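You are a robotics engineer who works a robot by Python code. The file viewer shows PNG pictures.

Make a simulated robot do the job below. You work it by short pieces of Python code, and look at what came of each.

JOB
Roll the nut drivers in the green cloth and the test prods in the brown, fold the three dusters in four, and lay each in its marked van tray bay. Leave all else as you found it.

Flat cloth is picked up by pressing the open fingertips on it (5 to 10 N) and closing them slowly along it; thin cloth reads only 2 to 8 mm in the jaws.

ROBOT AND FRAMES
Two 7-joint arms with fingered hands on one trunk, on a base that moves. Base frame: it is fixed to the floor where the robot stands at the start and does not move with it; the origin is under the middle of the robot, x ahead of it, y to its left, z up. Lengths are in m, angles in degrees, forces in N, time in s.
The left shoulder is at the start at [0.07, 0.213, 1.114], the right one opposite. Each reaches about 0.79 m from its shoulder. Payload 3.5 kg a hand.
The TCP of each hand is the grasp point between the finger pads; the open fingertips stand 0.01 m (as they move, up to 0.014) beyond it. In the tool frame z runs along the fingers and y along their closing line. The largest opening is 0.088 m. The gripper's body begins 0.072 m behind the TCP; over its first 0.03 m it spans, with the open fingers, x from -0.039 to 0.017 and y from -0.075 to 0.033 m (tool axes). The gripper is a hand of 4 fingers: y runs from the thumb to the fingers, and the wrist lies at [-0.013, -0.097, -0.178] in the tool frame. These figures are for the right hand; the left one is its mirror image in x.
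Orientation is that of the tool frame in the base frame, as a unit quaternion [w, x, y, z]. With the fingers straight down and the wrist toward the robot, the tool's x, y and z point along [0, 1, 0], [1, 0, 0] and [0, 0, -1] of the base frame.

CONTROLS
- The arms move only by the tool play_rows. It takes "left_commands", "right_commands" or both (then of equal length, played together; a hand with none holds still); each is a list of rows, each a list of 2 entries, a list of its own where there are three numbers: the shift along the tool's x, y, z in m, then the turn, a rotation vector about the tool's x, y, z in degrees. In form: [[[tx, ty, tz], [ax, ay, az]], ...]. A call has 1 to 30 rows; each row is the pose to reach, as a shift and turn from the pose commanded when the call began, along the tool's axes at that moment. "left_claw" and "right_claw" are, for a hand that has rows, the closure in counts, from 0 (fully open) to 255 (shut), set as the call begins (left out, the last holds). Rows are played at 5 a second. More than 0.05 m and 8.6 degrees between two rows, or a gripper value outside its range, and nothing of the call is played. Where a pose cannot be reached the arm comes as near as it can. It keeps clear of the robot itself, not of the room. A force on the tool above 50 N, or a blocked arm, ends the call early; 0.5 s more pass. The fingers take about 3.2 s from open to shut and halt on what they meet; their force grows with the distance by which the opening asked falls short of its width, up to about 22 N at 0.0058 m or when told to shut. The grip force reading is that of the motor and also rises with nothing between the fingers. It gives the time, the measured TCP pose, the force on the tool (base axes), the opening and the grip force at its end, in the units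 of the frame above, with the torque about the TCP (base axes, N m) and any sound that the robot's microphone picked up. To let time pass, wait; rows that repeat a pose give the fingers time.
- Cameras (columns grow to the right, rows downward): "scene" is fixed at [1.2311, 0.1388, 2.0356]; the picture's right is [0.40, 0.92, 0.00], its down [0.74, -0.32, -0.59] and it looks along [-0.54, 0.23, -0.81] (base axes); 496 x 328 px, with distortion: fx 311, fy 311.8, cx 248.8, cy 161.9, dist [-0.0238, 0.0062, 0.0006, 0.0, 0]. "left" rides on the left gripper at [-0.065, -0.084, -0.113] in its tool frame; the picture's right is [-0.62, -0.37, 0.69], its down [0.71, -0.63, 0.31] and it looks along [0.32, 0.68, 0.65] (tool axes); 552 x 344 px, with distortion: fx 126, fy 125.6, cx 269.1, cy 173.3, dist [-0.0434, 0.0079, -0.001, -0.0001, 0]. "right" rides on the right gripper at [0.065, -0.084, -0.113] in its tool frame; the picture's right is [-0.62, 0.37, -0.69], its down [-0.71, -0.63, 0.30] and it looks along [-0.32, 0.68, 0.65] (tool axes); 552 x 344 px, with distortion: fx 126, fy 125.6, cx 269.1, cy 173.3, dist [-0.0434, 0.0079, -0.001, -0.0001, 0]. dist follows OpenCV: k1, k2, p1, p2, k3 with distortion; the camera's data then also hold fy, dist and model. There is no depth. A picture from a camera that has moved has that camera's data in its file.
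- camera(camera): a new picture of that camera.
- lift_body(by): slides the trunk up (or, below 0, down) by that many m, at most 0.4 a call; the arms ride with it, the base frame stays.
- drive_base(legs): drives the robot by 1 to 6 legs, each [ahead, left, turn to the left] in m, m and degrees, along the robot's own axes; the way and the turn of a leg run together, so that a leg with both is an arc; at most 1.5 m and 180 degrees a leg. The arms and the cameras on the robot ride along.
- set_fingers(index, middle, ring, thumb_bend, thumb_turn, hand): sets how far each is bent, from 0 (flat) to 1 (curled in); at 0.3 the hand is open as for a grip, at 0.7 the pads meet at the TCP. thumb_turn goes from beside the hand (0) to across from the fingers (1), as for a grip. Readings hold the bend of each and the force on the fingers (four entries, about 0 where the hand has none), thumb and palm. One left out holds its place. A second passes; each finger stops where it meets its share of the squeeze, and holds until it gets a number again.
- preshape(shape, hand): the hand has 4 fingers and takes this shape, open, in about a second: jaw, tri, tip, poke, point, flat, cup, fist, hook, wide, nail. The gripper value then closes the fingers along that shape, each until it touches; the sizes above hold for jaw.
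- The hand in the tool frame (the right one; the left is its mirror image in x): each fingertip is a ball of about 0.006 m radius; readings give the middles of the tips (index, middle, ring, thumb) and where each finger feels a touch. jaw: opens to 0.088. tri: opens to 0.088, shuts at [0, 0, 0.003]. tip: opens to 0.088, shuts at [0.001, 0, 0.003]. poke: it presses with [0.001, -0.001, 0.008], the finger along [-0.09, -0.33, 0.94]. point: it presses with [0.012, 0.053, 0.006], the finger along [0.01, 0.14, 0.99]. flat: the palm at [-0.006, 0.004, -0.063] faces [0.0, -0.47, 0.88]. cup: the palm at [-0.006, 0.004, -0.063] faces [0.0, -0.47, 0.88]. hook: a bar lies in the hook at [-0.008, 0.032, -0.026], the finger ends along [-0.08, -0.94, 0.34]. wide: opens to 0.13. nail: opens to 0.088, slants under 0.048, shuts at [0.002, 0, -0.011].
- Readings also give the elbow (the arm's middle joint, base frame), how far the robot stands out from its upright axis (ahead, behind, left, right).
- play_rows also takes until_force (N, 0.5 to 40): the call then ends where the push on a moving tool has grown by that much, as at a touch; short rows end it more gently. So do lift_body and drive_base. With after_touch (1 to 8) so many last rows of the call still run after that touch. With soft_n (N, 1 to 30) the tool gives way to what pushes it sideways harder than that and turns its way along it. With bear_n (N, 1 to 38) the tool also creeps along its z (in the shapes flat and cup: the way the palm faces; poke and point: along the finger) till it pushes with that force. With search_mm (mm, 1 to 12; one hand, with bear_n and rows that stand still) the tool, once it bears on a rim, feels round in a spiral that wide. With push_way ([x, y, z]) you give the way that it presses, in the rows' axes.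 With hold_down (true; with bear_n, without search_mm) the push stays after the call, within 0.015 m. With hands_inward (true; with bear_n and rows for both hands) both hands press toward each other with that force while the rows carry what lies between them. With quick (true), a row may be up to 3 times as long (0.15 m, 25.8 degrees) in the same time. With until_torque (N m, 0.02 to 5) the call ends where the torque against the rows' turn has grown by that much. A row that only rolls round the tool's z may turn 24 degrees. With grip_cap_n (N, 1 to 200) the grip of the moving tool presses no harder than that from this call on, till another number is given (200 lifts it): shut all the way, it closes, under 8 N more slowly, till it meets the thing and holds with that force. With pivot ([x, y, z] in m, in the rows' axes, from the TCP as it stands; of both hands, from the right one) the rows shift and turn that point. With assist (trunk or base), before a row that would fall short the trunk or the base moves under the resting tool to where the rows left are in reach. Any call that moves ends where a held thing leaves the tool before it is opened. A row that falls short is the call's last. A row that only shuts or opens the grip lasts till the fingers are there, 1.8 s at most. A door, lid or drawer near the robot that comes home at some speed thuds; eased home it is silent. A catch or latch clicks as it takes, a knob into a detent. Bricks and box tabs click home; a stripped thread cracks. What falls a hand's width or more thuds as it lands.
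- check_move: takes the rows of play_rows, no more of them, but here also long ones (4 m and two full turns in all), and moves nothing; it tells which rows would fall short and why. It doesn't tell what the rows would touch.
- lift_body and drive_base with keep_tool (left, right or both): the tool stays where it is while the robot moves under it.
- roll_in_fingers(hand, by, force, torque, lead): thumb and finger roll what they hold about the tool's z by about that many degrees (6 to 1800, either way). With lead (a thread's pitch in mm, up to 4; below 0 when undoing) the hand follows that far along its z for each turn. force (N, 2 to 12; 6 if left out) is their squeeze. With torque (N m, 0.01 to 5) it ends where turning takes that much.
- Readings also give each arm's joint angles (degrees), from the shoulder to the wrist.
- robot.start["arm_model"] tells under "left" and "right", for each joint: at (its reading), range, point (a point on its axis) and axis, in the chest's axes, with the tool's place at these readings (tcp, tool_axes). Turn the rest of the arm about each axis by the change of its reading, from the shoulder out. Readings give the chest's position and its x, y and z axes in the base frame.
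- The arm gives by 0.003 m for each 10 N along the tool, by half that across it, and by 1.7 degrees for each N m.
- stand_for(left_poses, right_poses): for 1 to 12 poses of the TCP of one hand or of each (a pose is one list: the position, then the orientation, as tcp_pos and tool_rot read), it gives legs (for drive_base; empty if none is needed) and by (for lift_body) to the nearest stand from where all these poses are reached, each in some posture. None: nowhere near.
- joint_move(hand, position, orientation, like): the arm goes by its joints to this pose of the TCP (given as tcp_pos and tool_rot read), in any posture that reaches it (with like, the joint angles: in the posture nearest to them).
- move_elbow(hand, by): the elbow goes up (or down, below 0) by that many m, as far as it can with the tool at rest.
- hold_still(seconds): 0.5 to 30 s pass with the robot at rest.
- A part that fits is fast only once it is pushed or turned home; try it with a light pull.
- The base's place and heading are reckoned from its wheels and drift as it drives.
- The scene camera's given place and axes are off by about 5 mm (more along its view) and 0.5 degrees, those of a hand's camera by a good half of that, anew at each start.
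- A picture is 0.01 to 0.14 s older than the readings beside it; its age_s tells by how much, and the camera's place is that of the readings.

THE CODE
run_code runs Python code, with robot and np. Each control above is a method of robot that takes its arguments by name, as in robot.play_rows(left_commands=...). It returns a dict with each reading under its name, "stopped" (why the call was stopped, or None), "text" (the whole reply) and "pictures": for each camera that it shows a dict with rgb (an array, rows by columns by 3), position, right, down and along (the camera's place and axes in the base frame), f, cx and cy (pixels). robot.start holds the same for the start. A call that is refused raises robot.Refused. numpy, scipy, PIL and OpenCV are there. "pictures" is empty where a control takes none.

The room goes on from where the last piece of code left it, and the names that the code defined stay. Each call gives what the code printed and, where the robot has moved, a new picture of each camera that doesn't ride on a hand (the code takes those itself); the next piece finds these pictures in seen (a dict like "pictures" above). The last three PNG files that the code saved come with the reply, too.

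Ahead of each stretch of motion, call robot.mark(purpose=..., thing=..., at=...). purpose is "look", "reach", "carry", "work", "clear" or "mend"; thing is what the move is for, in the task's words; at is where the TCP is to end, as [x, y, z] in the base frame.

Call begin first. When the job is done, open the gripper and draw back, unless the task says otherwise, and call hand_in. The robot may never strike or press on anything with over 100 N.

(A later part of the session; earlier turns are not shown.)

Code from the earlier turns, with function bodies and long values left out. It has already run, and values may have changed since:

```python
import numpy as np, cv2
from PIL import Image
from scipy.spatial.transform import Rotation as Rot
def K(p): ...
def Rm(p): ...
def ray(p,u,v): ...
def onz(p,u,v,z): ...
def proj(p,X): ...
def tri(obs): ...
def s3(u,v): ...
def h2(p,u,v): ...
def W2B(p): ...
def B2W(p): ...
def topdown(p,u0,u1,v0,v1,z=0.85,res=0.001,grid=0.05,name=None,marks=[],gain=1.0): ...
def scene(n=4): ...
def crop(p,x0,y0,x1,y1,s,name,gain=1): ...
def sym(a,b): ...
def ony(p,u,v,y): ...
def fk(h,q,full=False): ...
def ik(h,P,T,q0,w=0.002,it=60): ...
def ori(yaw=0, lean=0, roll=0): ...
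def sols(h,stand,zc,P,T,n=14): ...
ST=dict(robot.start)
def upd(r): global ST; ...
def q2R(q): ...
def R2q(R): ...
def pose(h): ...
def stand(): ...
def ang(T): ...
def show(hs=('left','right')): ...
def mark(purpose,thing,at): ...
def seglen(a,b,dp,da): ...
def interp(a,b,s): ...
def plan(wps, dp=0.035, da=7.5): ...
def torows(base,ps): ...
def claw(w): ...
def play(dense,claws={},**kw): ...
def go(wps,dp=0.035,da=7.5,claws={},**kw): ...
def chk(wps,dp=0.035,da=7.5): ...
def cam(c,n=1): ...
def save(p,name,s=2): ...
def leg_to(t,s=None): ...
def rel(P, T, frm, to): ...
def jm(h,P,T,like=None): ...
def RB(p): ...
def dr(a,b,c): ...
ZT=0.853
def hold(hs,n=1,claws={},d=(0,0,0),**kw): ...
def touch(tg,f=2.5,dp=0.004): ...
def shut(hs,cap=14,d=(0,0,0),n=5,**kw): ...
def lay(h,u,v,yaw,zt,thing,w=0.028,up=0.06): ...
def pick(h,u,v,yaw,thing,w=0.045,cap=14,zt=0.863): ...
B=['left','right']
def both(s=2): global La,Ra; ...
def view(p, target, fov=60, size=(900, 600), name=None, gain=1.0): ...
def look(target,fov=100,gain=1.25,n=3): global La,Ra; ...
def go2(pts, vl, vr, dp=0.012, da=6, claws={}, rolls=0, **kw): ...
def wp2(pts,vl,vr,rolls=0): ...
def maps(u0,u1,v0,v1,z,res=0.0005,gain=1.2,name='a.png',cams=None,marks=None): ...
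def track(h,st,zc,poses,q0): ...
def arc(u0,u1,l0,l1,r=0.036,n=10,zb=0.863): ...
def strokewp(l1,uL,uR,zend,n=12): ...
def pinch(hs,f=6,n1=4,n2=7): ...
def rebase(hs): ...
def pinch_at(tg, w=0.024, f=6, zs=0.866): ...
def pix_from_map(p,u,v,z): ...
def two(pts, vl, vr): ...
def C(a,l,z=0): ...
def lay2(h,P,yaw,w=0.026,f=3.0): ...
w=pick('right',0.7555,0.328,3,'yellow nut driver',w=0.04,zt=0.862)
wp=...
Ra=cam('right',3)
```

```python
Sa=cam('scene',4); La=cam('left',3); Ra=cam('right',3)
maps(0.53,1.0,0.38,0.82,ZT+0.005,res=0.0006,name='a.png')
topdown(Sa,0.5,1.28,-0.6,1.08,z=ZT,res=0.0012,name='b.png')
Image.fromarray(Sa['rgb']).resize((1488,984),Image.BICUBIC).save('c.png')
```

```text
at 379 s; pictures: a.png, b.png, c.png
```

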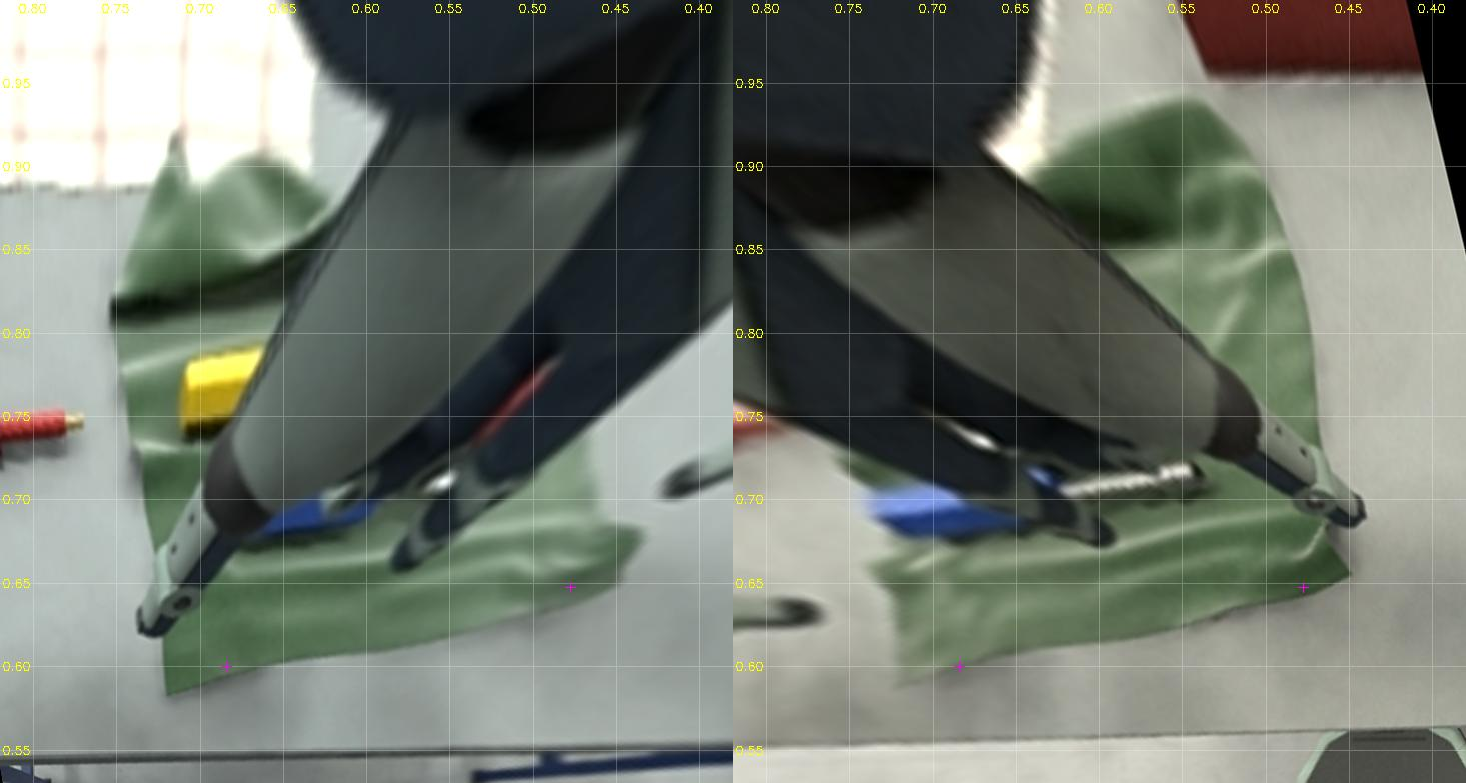

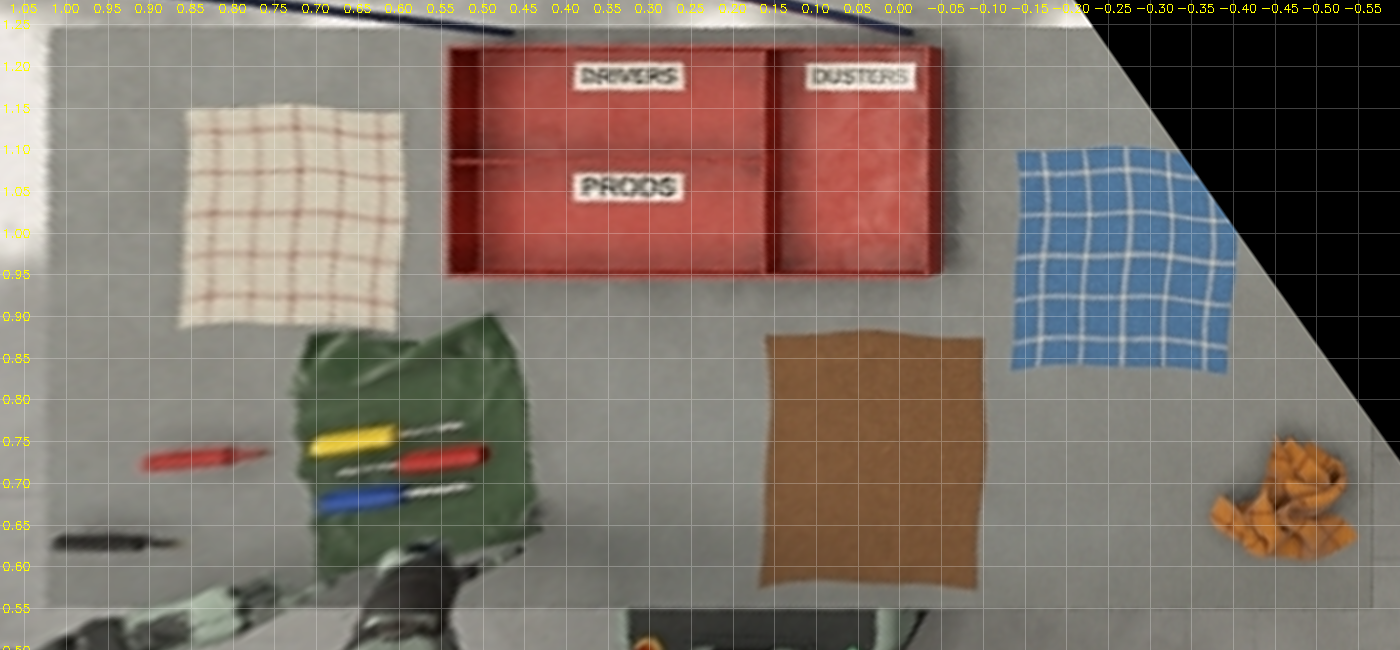

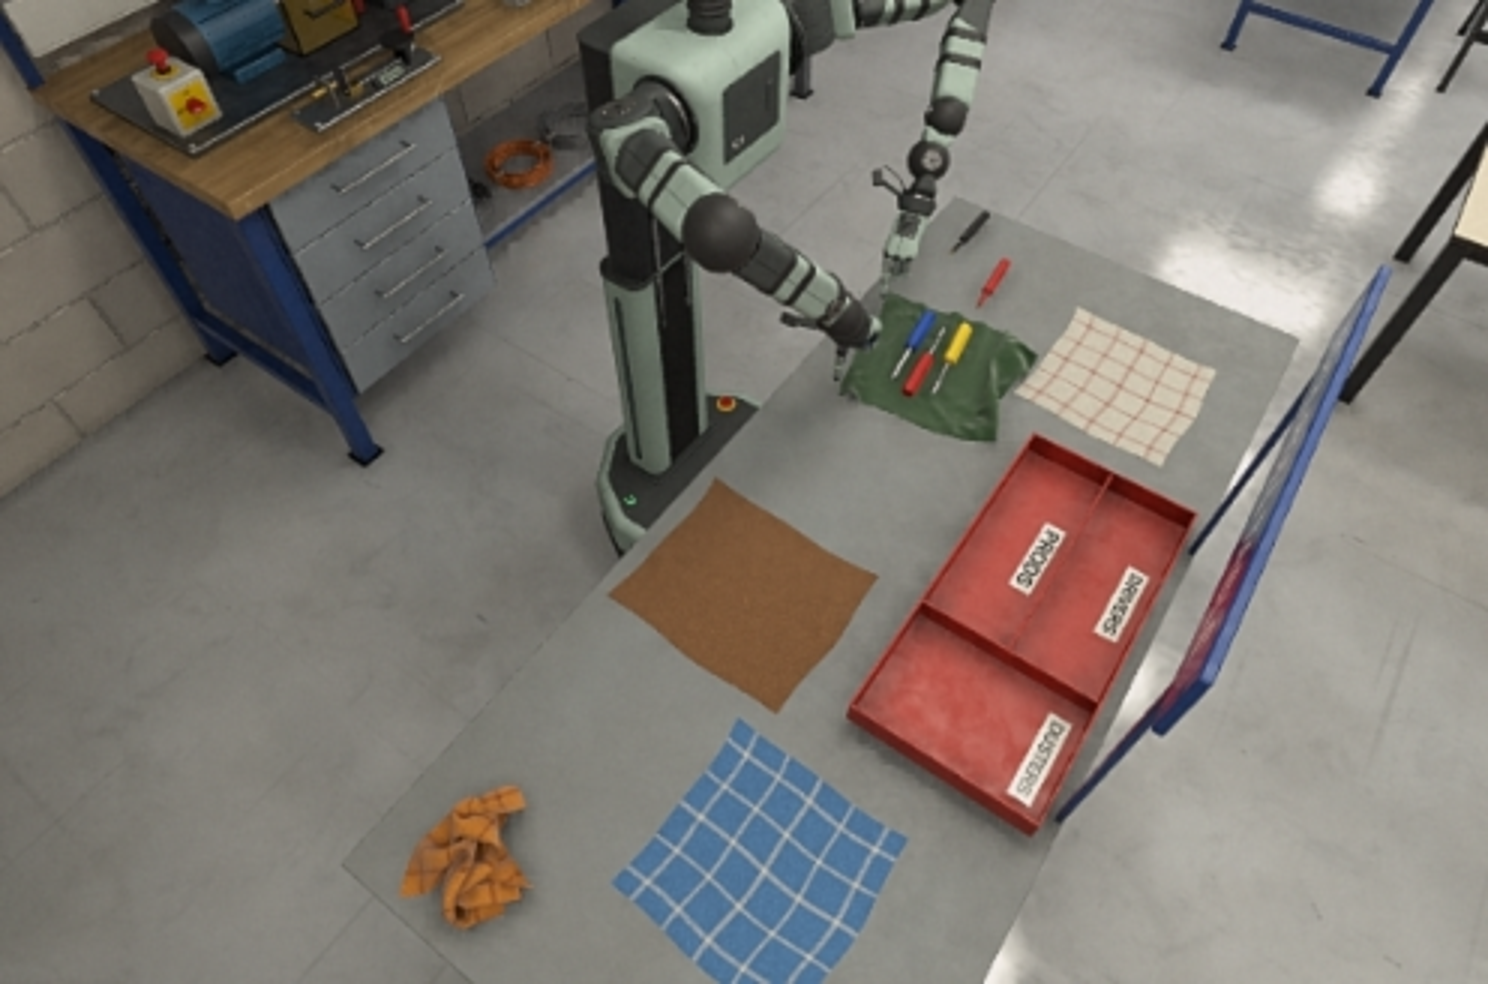

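```python
mark('reach','green cloth',(0.627,0.59,0.866))
pinch_at({'left':(0.605,0.685,ori(-73,0)),'right':(0.650,0.492,ori(100,0))},w=0.024)
show(B)
print(ST['left_fingertips'],ST['right_fingertips'])
La=cam('left',2);Ra=cam('right',2)
view(La,pose('left')[0],60,(800,600),'left.png',1.2);view(Ra,pose('right')[0],60,(800,600),'right.png',1.2)
```

```text
t 388.7 stand [0.258 0.545 0.4  ] chest z 1.2687 stopped None
  left [0.6057 0.6842 0.8614] [-73.1  -0.    0.1] F [ 0.5 -0.3  5.8] w 0.0 gf 19.6 ff [0.0, 0.0, 0.1, 0.0, 0.1, 0.1] el [0.54 0.97 1.26] q [  95.   48.   35.  120.    4.    9. -112.]
  right [0.6493 0.4918 0.8597] [100.    0.2   0.3] F [-0.2 -0.2  0.3] w 0.0 gf 20.3 ff [0.0, 0.0, 0.0, 0.0, 0.1, 0.1] el [0.61 0.24 1.28] q [  96.   22.   35.  100.    4.  -14. -113.]
[[-0.001, 0.0078, 0.0044], [0.0074, -0.002, -0.0489], [0.0223, -0.0038, -0.055], [-0.0002, -0.0036, 0.0029]] [[0.004, -0.0126, -0.004], [-0.0081, 0.0022, -0.0446], [-0.0211, -0.0039, -0.0559], [-0.0056, 0.0076, -0.0011]]
at 390 s; pictures: scene, left.png, right.png
```

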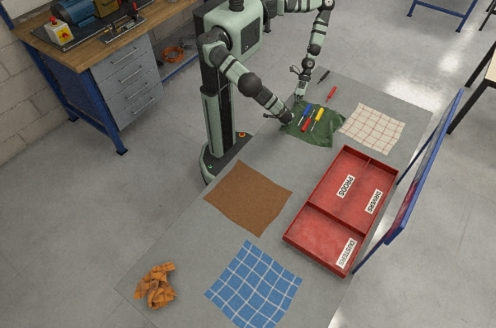

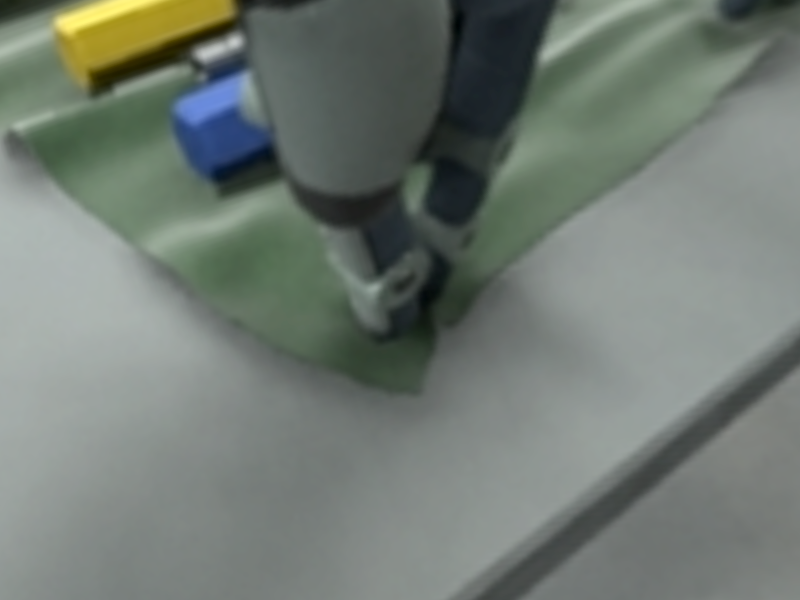

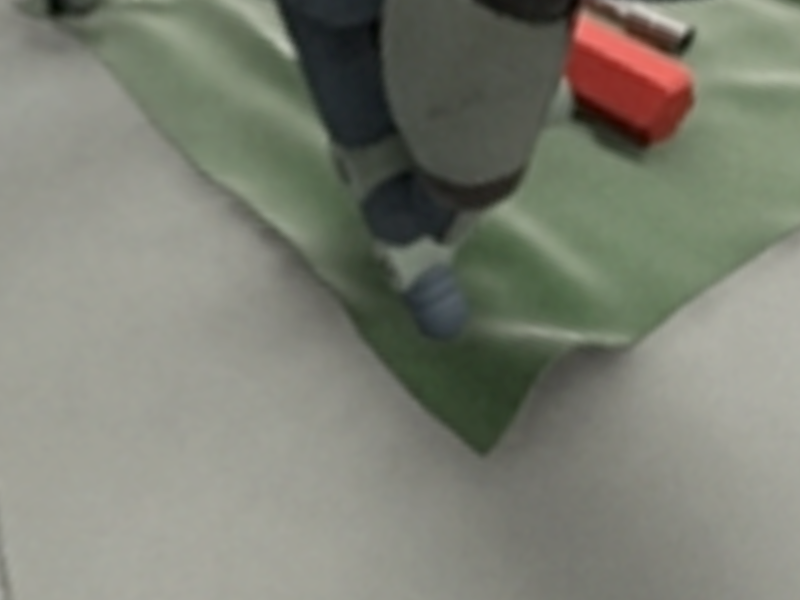

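```python
PL,TL=pose('left');PR,TR=pose('right')
mark('work','green cloth',(0.635,0.59,0.882))
go({'left':[(PL+[0.006,0.001,0.02],TL)],'right':[(PR+[0.006,0.001,0.022],TR)]},dp=0.008)
show(B)
print(ST['left_fingertips'],ST['right_fingertips'])
La=cam('left',2);Ra=cam('right',2)
view(La,pose('left')[0],70,(800,600),'left.png',1.2);view(Ra,pose('right')[0],70,(800,600),'right.png',1.2)
```

```text
t 391.2 stand [0.258 0.545 0.4  ] chest z 1.2687 stopped None
  left [0.6111 0.6865 0.8784] [-73.1   0.3  -0. ] F [0.1 0.2 0.2] w 0.0 gf 19.6 ff [0.0, 0.1, 0.0, 0.0, 0.0, 0.0] el [0.53 0.97 1.27] q [  98.   49.   35.  121.    7.    8. -110.]
  right [0.6555 0.4932 0.8817] [100.    0.1   0.3] F [0. 0. 0.] w 0.0 gf 3.3 ff [0.1, 0.1, 0.1, 0.1, 0.0, 0.0] el [0.61 0.23 1.29] q [ 100.   23.   36.  102.    5.  -15. -111.]
[[-0.0003, 0.0066, 0.0041], [0.0074, -0.002, -0.0489], [0.0223, -0.0038, -0.055], [0.0002, -0.0037, 0.0039]] [[0.0039, -0.0054, -0.0005], [-0.0078, -0.002, -0.0429], [-0.0205, -0.0053, -0.0498], [-0.0052, 0.0028, -0.0007]]
at 392 s; pictures: scene, left.png, right.png
```

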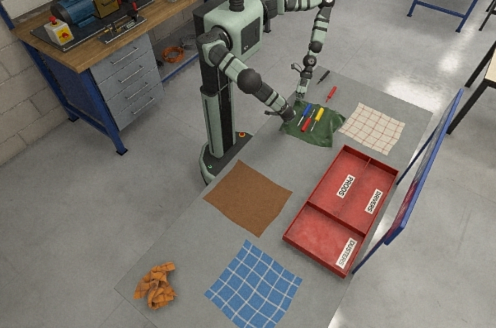

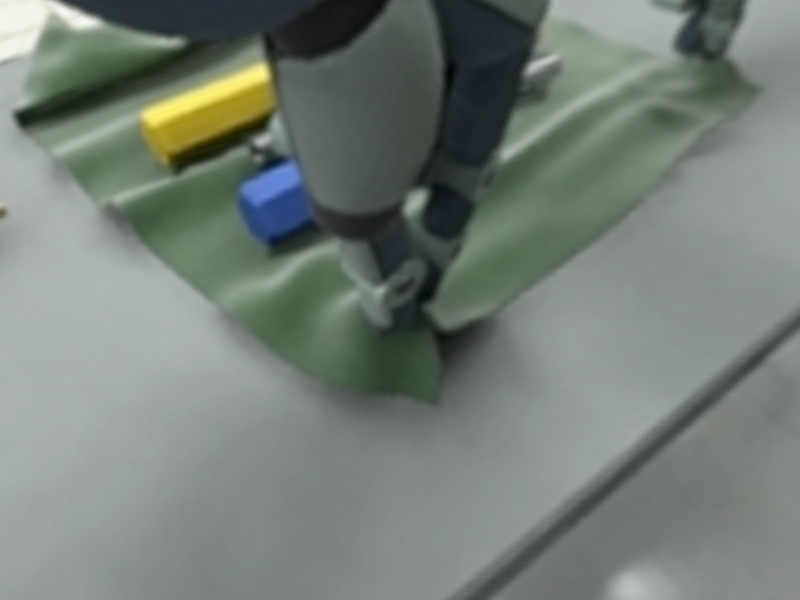

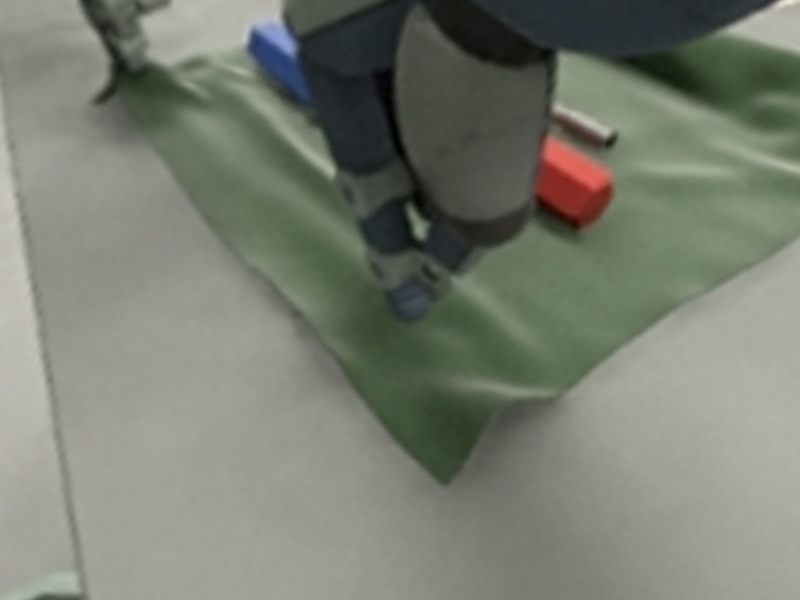

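```python
mark('mend','green cloth',(0.650,0.488,0.866))
upd(robot.preshape(shape='jaw',hand='right'))
print(ST['right_fingertips'])
T=ori(100,0)
go({'right':[((0.652,0.489,0.878),T)]},claws={'right':claw(0.026)})
hold(['right'],5,{'right':claw(0.026)})
print(ST['right_fingertips'],ST['right_grip_width'])
Ra=cam('right',2);La=cam('left',2)
view(Ra,pose('right')[0],70,(800,600),'right.png',1.2)
maps(0.56,0.80,0.40,0.76,ZT+0.002,res=0.0005,name='a.png')
```

```text
[[0.0067, 0.0447, 0.0042], [-0.0092, 0.043, 0.0042], [-0.0234, 0.0419, 0.0029], [-0.0024, -0.0491, 0.0004]]
[[0.005, 0.0181, 0.0031], [-0.0095, 0.0194, 0.0023], [-0.0229, 0.0183, -0.0002], [0.0005, -0.0203, 0.0032]] 0.0257
at 396 s; pictures: scene, right.png, a.png
```

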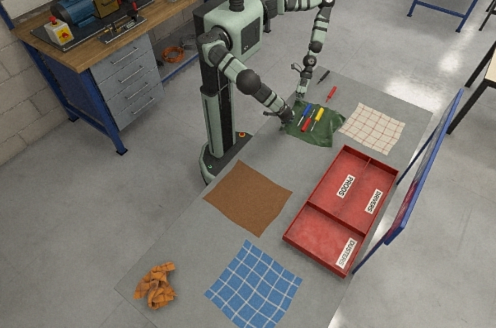

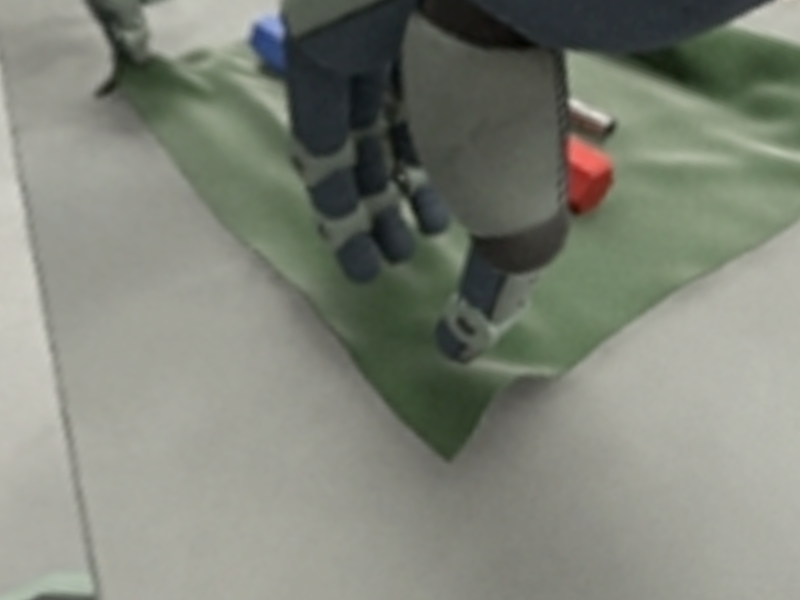

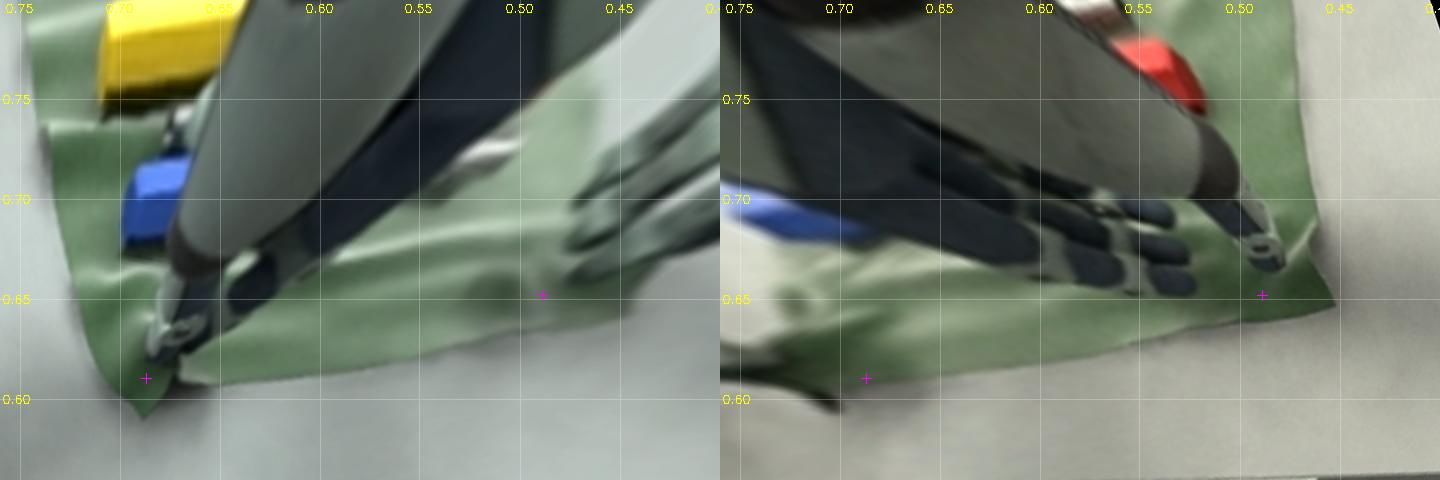

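```python
T=ori(100,0)
go({'right':[((0.649,0.489,0.866),T)]},dp=0.006)
pinch(['right'])
show(['right'])
mark('work','green cloth',(0.655,0.49,0.882))
go({'right':[((0.654,0.490,0.880),T)]},dp=0.008)
show(B)
La=cam('left',2);Ra=cam('right',2)
view(La,pose('left')[0],70,(800,600),'left.png',1.2);view(Ra,pose('right')[0],70,(800,600),'right.png',1.2)
```

```text
t 401.0 stand [0.258 0.545 0.4  ] chest z 1.2688 stopped None
  right [0.6494 0.49   0.8635] [100.   -0.3  -0.2] F [0.3 0.1 6.1] w 0.0 gf 20.3 ff [0.0, 0.0, 0.0, 0.0, 0.0, 0.0] el [0.61 0.23 1.28] q [  97.   23.   35.  101.    3.  -14. -113.]
t 402.0 stand [0.258 0.545 0.4  ] chest z 1.2688 stopped None
  left [0.6109 0.6866 0.8784] [-73.1   0.3  -0. ] F [0.  0.2 0.1] w 0.0 gf 19.8 ff [0.1, 0.0, 0.0, 0.1, 0.1, 0.1] el [0.53 0.97 1.27] q [  98.   49.   35.  121.    7.    8. -110.]
  right [0.6528 0.4888 0.8781] [100.    0.1   0.5] F [-0.   0.1 -0.2] w 0.0 gf 20.8 ff [0.0, 0.0, 0.1, 0.1, 0.0, 0.1] el [0.61 0.23 1.29] q [ 100.   23.   35.  102.    4.  -15. -112.]
at 402 s; pictures: scene, left.png, right.png
```

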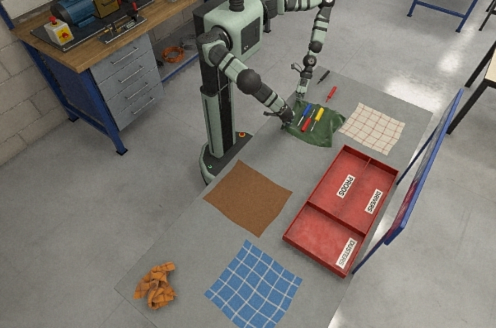

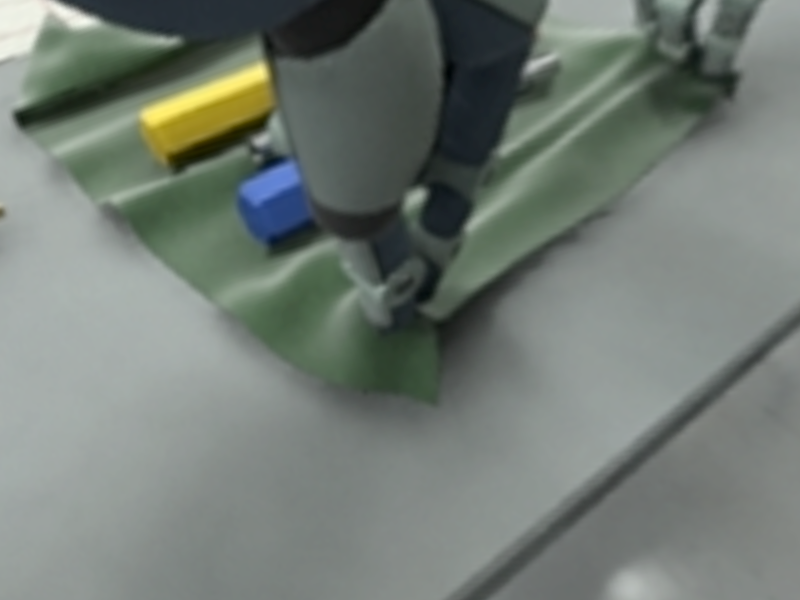

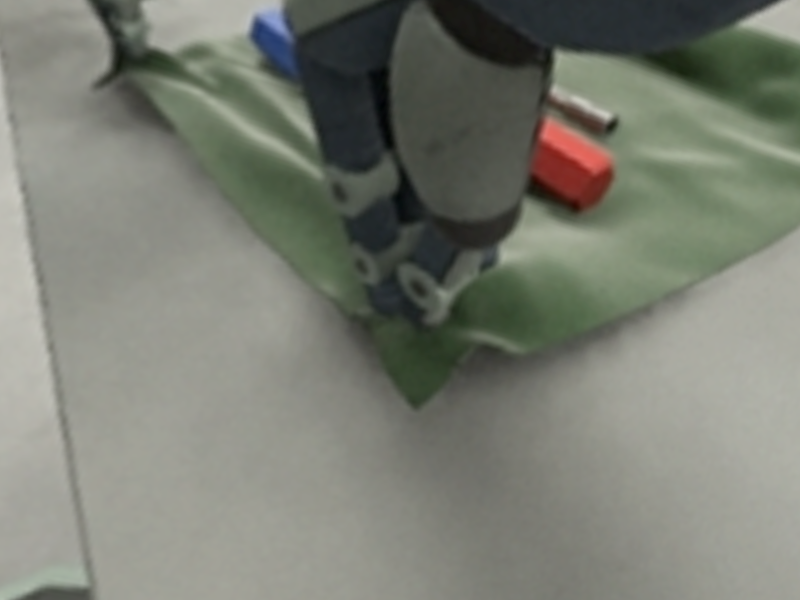

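```python
def frame(o,yaw):
    c,s=np.cos(np.radians(yaw)),np.sin(np.radians(yaw))
    def F(a,l,z): return np.array([o[0]+a*c-l*s,o[1]+a*s+l*c,z])
    F.yaw=yaw; F.o=o
    F.inv=lambda P: np.array([(P[0]-o[0])*c+(P[1]-o[1])*s,-(P[0]-o[0])*s+(P[1]-o[1])*c])
    F.tilt=lambda T,deg: Rot.from_rotvec(np.radians(deg)*np.array([-s,c,0])).as_matrix()@T
    return F
D=frame((0.7315,0.602),7.5)
print(D.inv(pose('left')[0]),D.inv(pose('right')[0]))
path=[(-0.088,-0.078,0.903,0,-76,99),(-0.055,-0.052,0.921,8,-79,98),(-0.02,-0.02,0.921,16,-82,97),(0.01,0.01,0.912,22,-82,97),(0.04,0.04,0.903,28,-82,97)]
W1={'left':[(D(al,0.099,z),D.tilt(ori(yl),t)) for al,ar,z,t,yl,yr in path],'right':[(D(ar,-0.101,z-0.002),D.tilt(ori(yr),t)) for al,ar,z,t,yl,yr in path]}
W2={'left':W1['left']+[(D(0.075,0.099,0.872),D.tilt(ori(-82),35))],'right':W1['right']+[(D(0.075,-0.101,0.876),D.tilt(ori(97),35))]}
print(chk(W2,dp=0.012))
```

```text
[-0.10854427  0.09957401] [-0.09276411 -0.10199182]
left hand would fall short: row 19, 20 (row 19: the arm is stretched; short by 0.011 m and 2.0 degrees; the last pose is in reach with the trunk moved by -0.25 m; with assist the robot looks for a place from which the rows are in reach)
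right hand would fall short: row 16, 17, 18, 19, 20 (row 16: the arm is stretched; short by 0.011 m and 2.0 degrees; no clear posture reaches the last pose from here; it does with the base 0.1 m ahead and 0.0 to the left and the trunk moved by -0.15; with assist the robot looks for a place from which the rows are in reach)
left fingertips at the last pose, as now bent (base frame): [[0.311, 1.011, 0.868], [0.334, 1.041, 0.907], [0.344, 1.052, 0.904], [0.305, 1.02, 0.869]]
right fingertips at the last pose, as now bent (base frame): [[0.427, 0.862, 0.877], [0.439, 0.867, 0.869], [0.451, 0.873, 0.864], [0.436, 0.858, 0.875]]
at 402 s; pictures: scene
```

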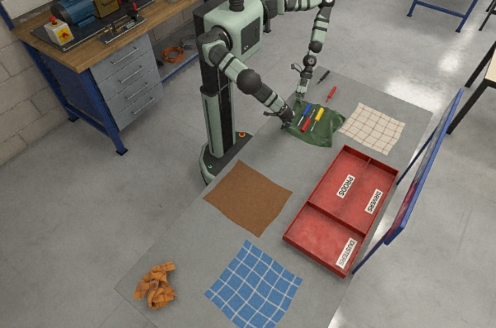

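```python
mark('work','green cloth',D(-0.02,0,0.92))
go({h:W1[h][:3] for h in B},dp=0.012)
show(B)
upd(robot.drive_base(legs=[[0.09,0,0]],keep_tool='both'))
show(B)
Sa=cam('scene',3);La=cam('left',2);Ra=cam('right',2)
view(La,D(0,0.05,0.87),90,(900,600),'left.png',1.2);view(Ra,D(0,-0.05,0.87),90,(900,600),'right.png',1.2)
crop(Sa,260,80,360,160,9,'c.png',1.2)
print(chk({h:W2[h][3:] for h in B},dp=0.012))
```

```text
t 404.6 stand [0.258 0.545 0.4  ] chest z 1.2688 stopped None
  left [0.6986 0.6972 0.9207] [-81.9  -0.1 -16.1] F [ 0.1 -0.2  0.1] w 0.0 gf 20.2 ff [0.1, 0.0, 0.1, 0.1, 0.0, 0.0] el [0.57 0.92 1.3 ] q [ 102.   37.   39.   91.   14.  -37. -100.]
  right [0.7253 0.4995 0.9195] [97.   0.2 15.4] F [0.4 0.5 0.5] w 0.0 gf 20.1 ff [0.0, 0.0, 0.0, 0.0, 0.1, 0.1] el [0.62 0.28 1.29] q [ 98.  15.  39.  75.   9. -46. -97.]
t 407.6 stand [0.346 0.547 0.2  ] chest z 1.2679 stopped None
  left [0.6964 0.6976 0.9209] [-81.9  -0.1 -16.1] F [ 0.3 -0.2  0.2] w 0.0069 gf 2.5 ff [0.0, 0.0, 0.0, 0.1, 0.0, 0.0] el [0.63 0.96 1.31] q [ 106.   47.   36.  113.   16.  -22. -103.]
  right [0.7233 0.4996 0.9191] [97.   0.1 15.7] F [0.6 0.4 0.3] w 0.0 gf 20.0 ff [0.1, 0.0, 0.0, 0.1, 0.0, 0.0] el [0.69 0.24 1.31] q [103.  22.  39. 100.  11. -29. -98.]
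every row is in reach
left fingertips at the last pose, as now bent (base frame): [[0.312, 1.007, 0.872], [0.333, 1.041, 0.905], [0.342, 1.052, 0.902], [0.313, 1.017, 0.871]]
right fingertips at the last pose, as now bent (base frame): [[0.426, 0.861, 0.876], [0.438, 0.867, 0.869], [0.45, 0.872, 0.863], [0.435, 0.858, 0.874]]
at 411 s; pictures: scene, left.png, right.png, c.png
```

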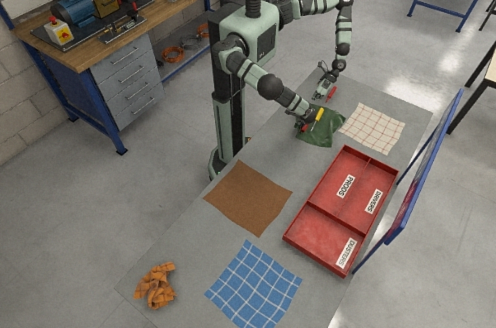

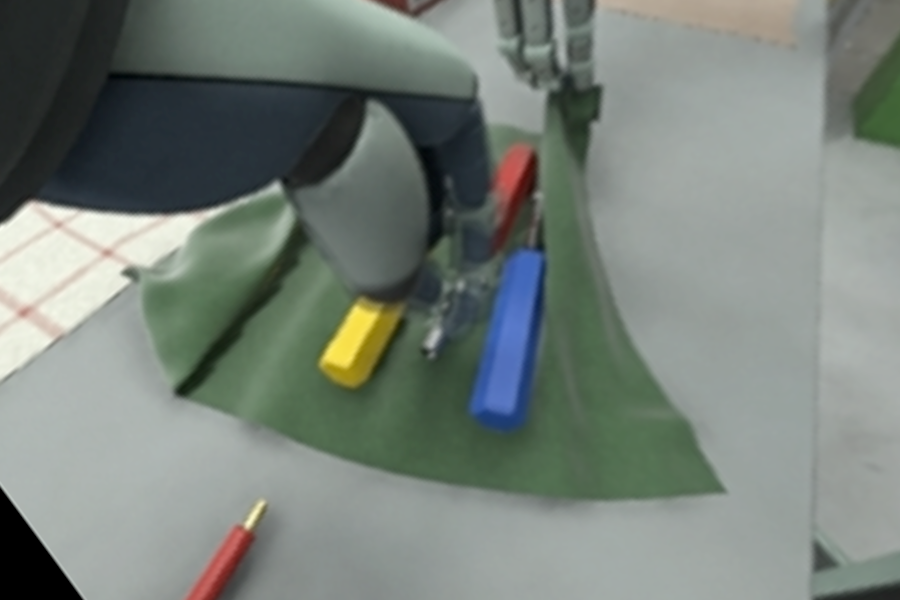

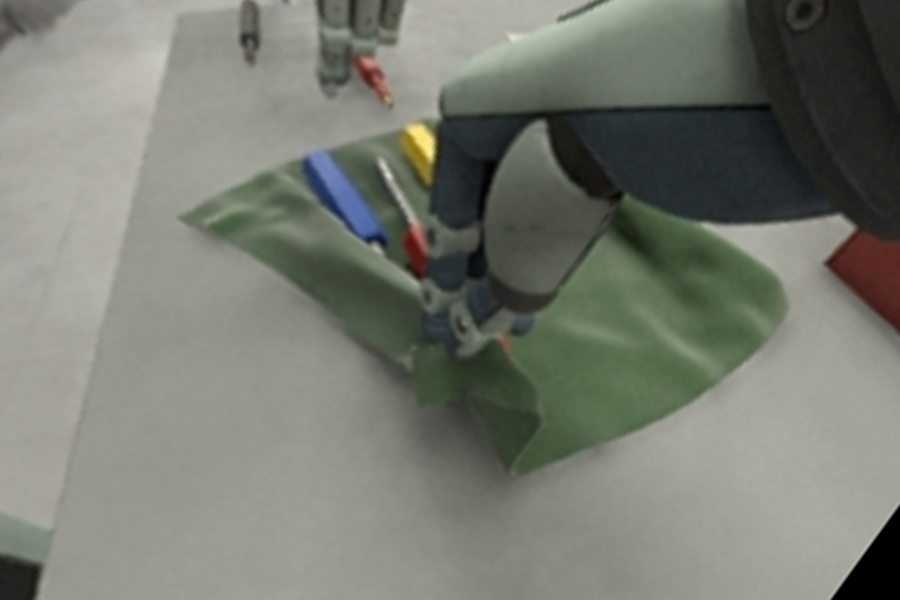

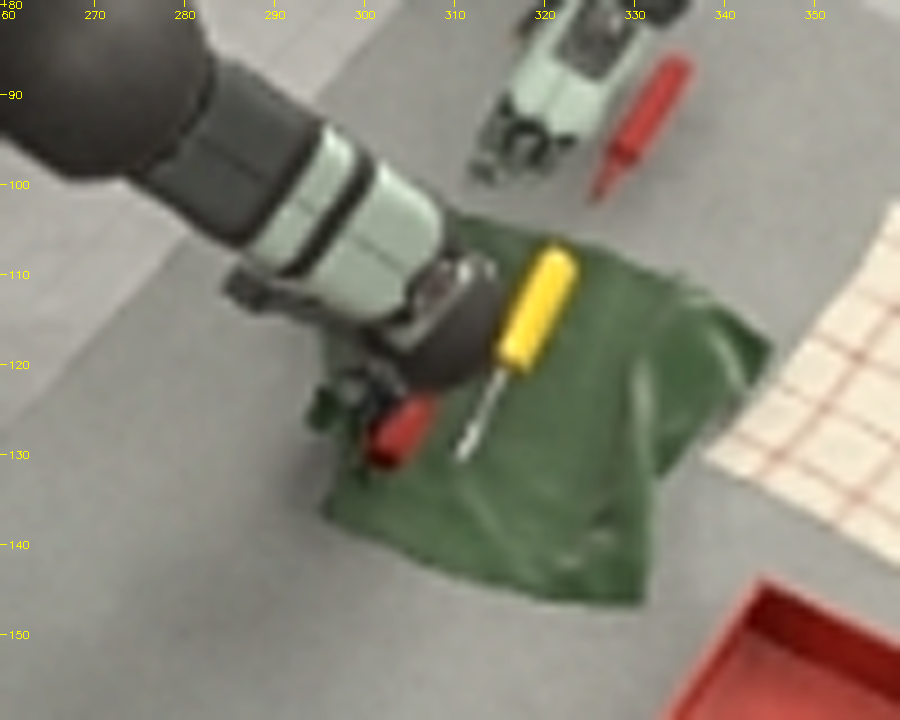

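```python
maps(0.55,0.82,0.55,0.80,ZT+0.002,res=0.0004,name='a.png')
for u,v,y in [(0.62,0.685,-75),(0.615,0.68,-65),(0.62,0.685,-90)]:
    print(u,v,y,chk({'left':[((u,v,0.90),ori(y)),((u,v,0.862),ori(y))]})[:200])
```

```text
0.62 0.685 -75 every row is in reach
left fingertips at the last pose, as now bent (base frame): [[0.173, 0.901, 0.861], [0.177, 0.914, 0.909], [0.186, 0.924, 0.915], [0.182, 0.904, 0.864]]
0.615 0.68 -65 every row is in reach
left fingertips at the last pose, as now bent (base frame): [[0.178, 0.892, 0.859], [0.175, 0.907, 0.91], [0.181, 0.919, 0.916], [0.179, 0.899, 0.864]]
0.62 0.685 -90 every row is in reach
left fingertips at the last pose, as now bent (base frame): [[0.18, 0.893, 0.857], [0.179, 0.912, 0.91], [0.19, 0.921, 0.916], [0.176, 0.907, 0.862]]
at 413 s; pictures: scene, a.png
```

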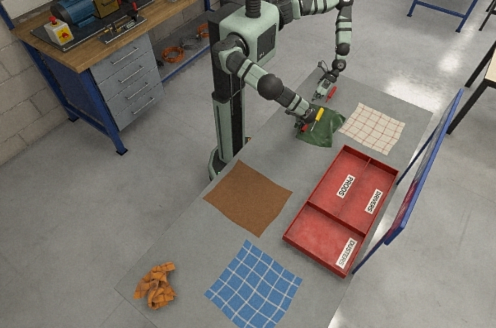

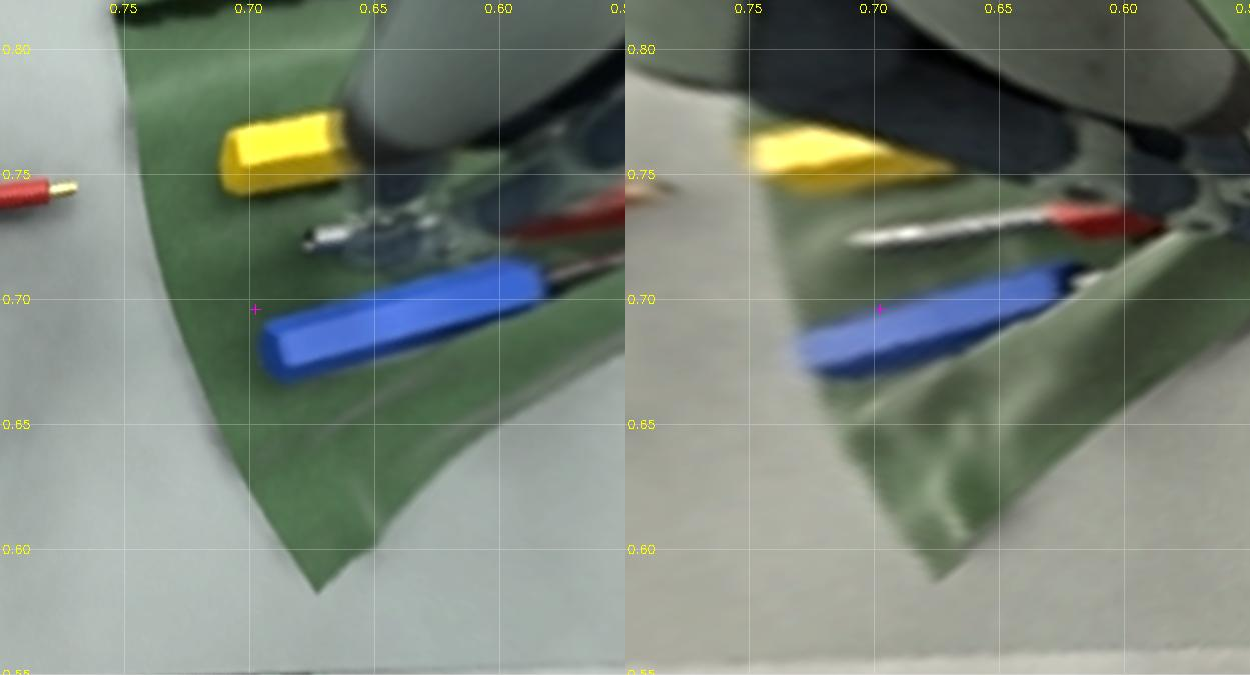

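```python
mark('mend','green cloth',(0.613,0.657,0.866))
upd(robot.preshape(shape='jaw',hand='left'))
T=ori(-47)
print(chk({'left':[((0.625,0.665,0.91),T),((0.613,0.657,0.88),T)]})[:100])
go({'left':[((0.635,0.67,0.912),ori(-55)),((0.613,0.657,0.885),T)],'right':[(D(-0.04,-0.098,0.916),D.tilt(ori(98),10)),(D(-0.05,-0.096,0.912),D.tilt(ori(98),8))]},dp=0.012,da=5,claws={'left':claw(0.026)})
show(B)
La=cam('left',2);Ra=cam('right',2)
maps(0.55,0.80,0.52,0.78,ZT+0.002,res=0.0004,name='a.png')
view(La,pose('left')[0],70,(800,600),'left.png',1.2)
```

```text
every row is in reach
left fingertips at the last pose, as now bent (base frame): [[0.226, 0.861, 0.
t 418.1 stand [0.346 0.547 0.2  ] chest z 1.2678 stopped None
  left [0.6123 0.6568 0.8839] [-47.    0.2  -0.1] F [-0.2  0.1  0. ] w 0.0271 gf 0.0 ff [0.0, 0.0, 0.0, 0.0, 0.0, 0.1] el [0.6  0.98 1.21] q [  81.   52.   36.  142.  -12.   50. -111.]
  right [0.6949 0.5003 0.9121] [97.9  0.1  7.9] F [ 0.5 -0.1  0.1] w 0.0 gf 20.2 ff [0.0, 0.0, 0.1, 0.0, 0.1, 0.1] el [0.69 0.23 1.31] q [ 104.   25.   37.  111.    8.  -15. -102.]
at 418 s; pictures: scene, a.png, left.png
```

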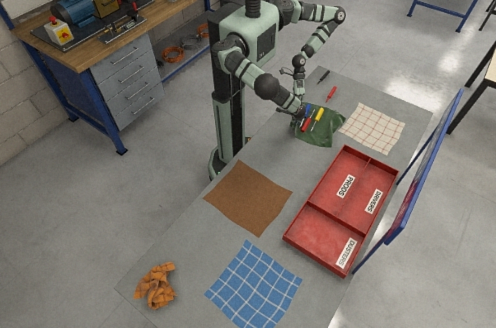

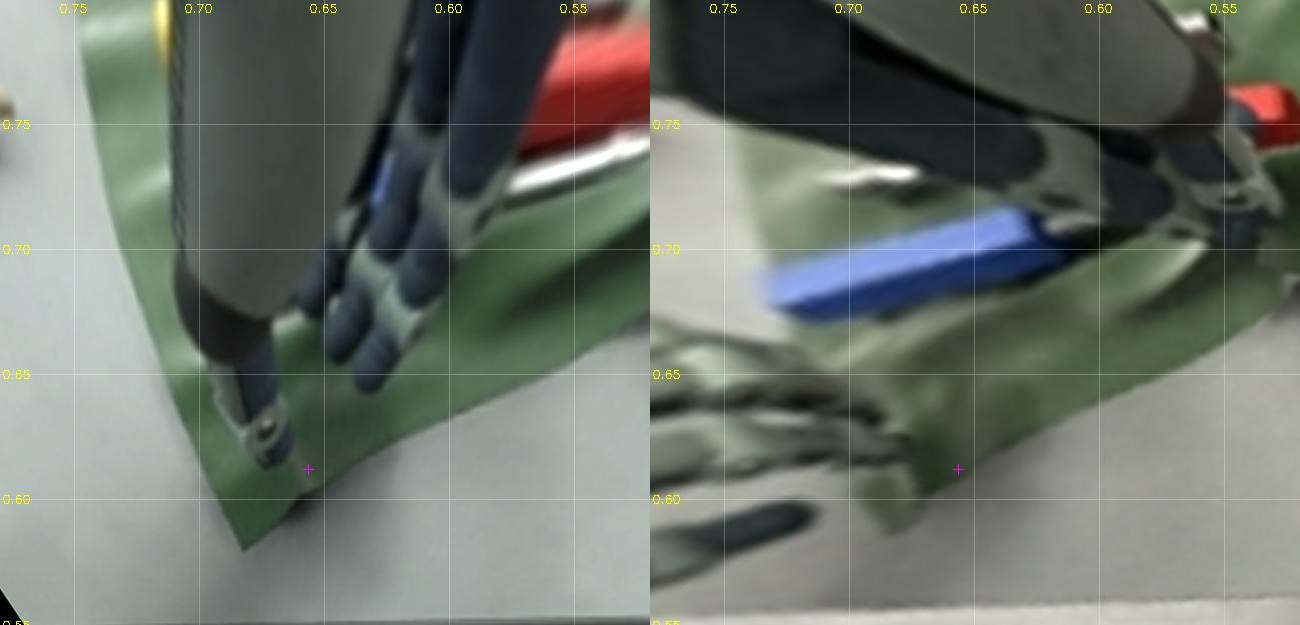

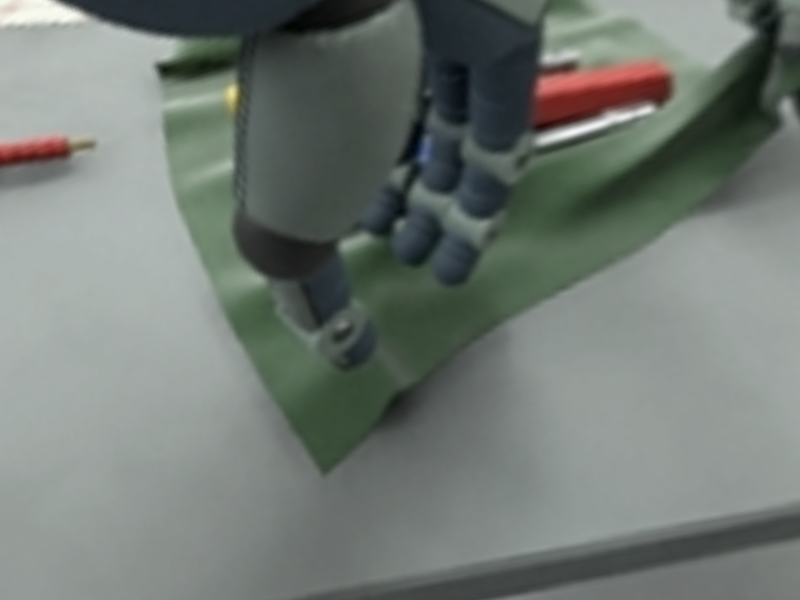

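```python
T=ori(-53)
go({'left':[((0.613,0.659,0.874),T),((0.613,0.659,0.866),T)]},dp=0.01)
pinch(['left'])
show(['left'])
mark('work','green cloth',D(-0.05,0,0.915))
go({'left':[((0.622,0.664,0.885),ori(-60)),(D(-0.08,0.085,0.908),D.tilt(ori(-74),4))]},dp=0.012)
show(B)
La=cam('left',2);Ra=cam('right',2)
view(La,D(-0.04,0.03,0.87),90,(900,600),'left.png',1.2);view(Ra,D(-0.04,-0.03,0.87),90,(900,600),'right.png',1.2)
```

```text
t 423.3 stand [0.346 0.547 0.2  ] chest z 1.2678 stopped None
  left [0.6134 0.6578 0.8605] [-53.1  -0.4  -0. ] F [-0.9 -0.6  4.2] w 0.0 gf 19.9 ff [0.0, 0.0, 0.0, 0.0, 0.0, 0.1] el [0.6  0.98 1.21] q [  79.   52.   34.  136.  -14.   42. -116.]
t 425.2 stand [0.346 0.547 0.2  ] chest z 1.2678 stopped None
  left [0.6407 0.6772 0.906 ] [-73.8   1.1  -3.9] F [-0.2  0.   0.3] w 0.0 gf 2.3 ff [0.1, 0.0, 0.0, 0.0, 0.0, 0.0] el [0.61 0.98 1.29] q [ 104.   52.   31.  133.   10.   12. -107.]
  right [0.6944 0.4999 0.9118] [97.9  0.1  7.9] F [0.5 0.2 0.1] w 0.0 gf 20.0 ff [0.0, 0.0, 0.1, 0.1, 0.1, 0.0] el [0.69 0.23 1.31] q [ 104.   25.   37.  112.    8.  -15. -102.]
at 425 s; pictures: scene, left.png, right.png
```

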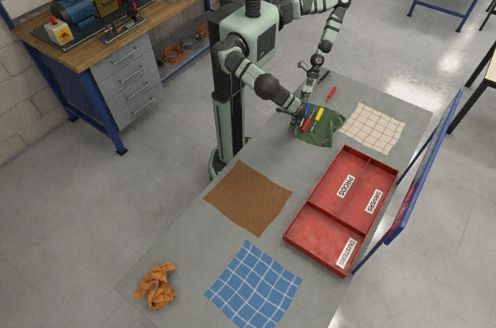

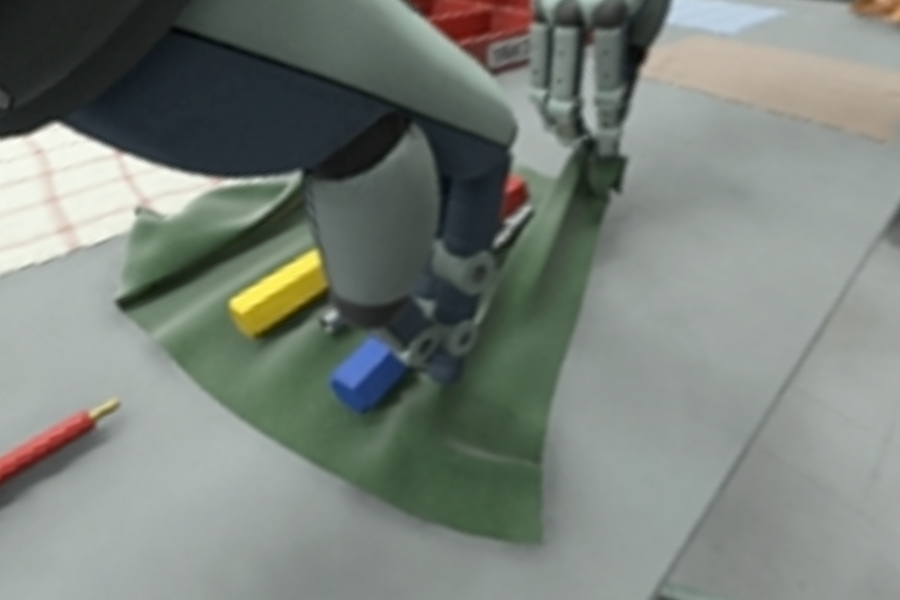

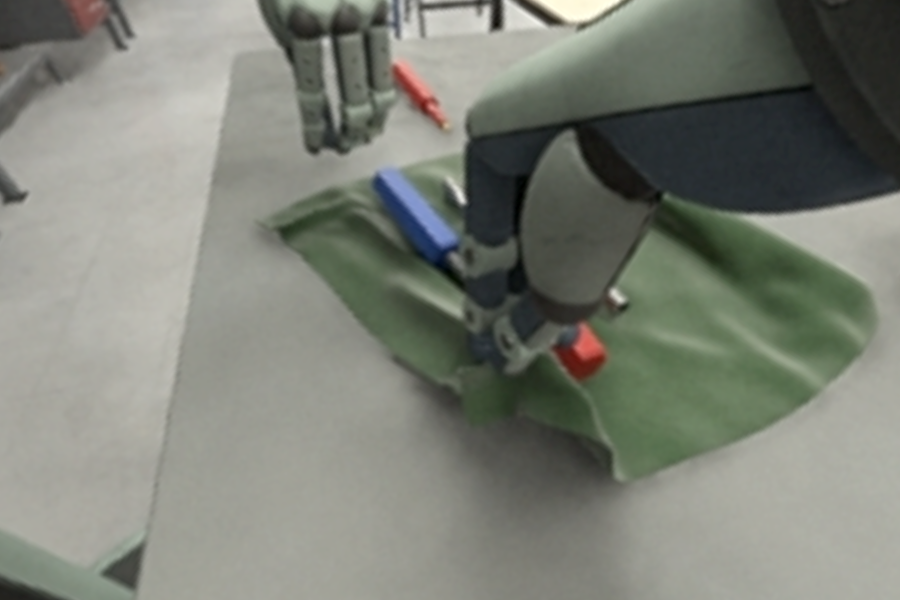

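```python
maps(0.55,0.80,0.52,0.78,ZT+0.002,res=0.0004,name='a.png',marks=[(0.613,0.658,0)])
print(ST['left_fingertips'])
```

```text
[[-0.0055, -0.0012, 0.0019], [0.0097, 0.0021, 0.0037], [0.0227, 0.0023, 0.0], [0.0022, 0.0008, 0.0001]]
at 425 s; pictures: a.png
```

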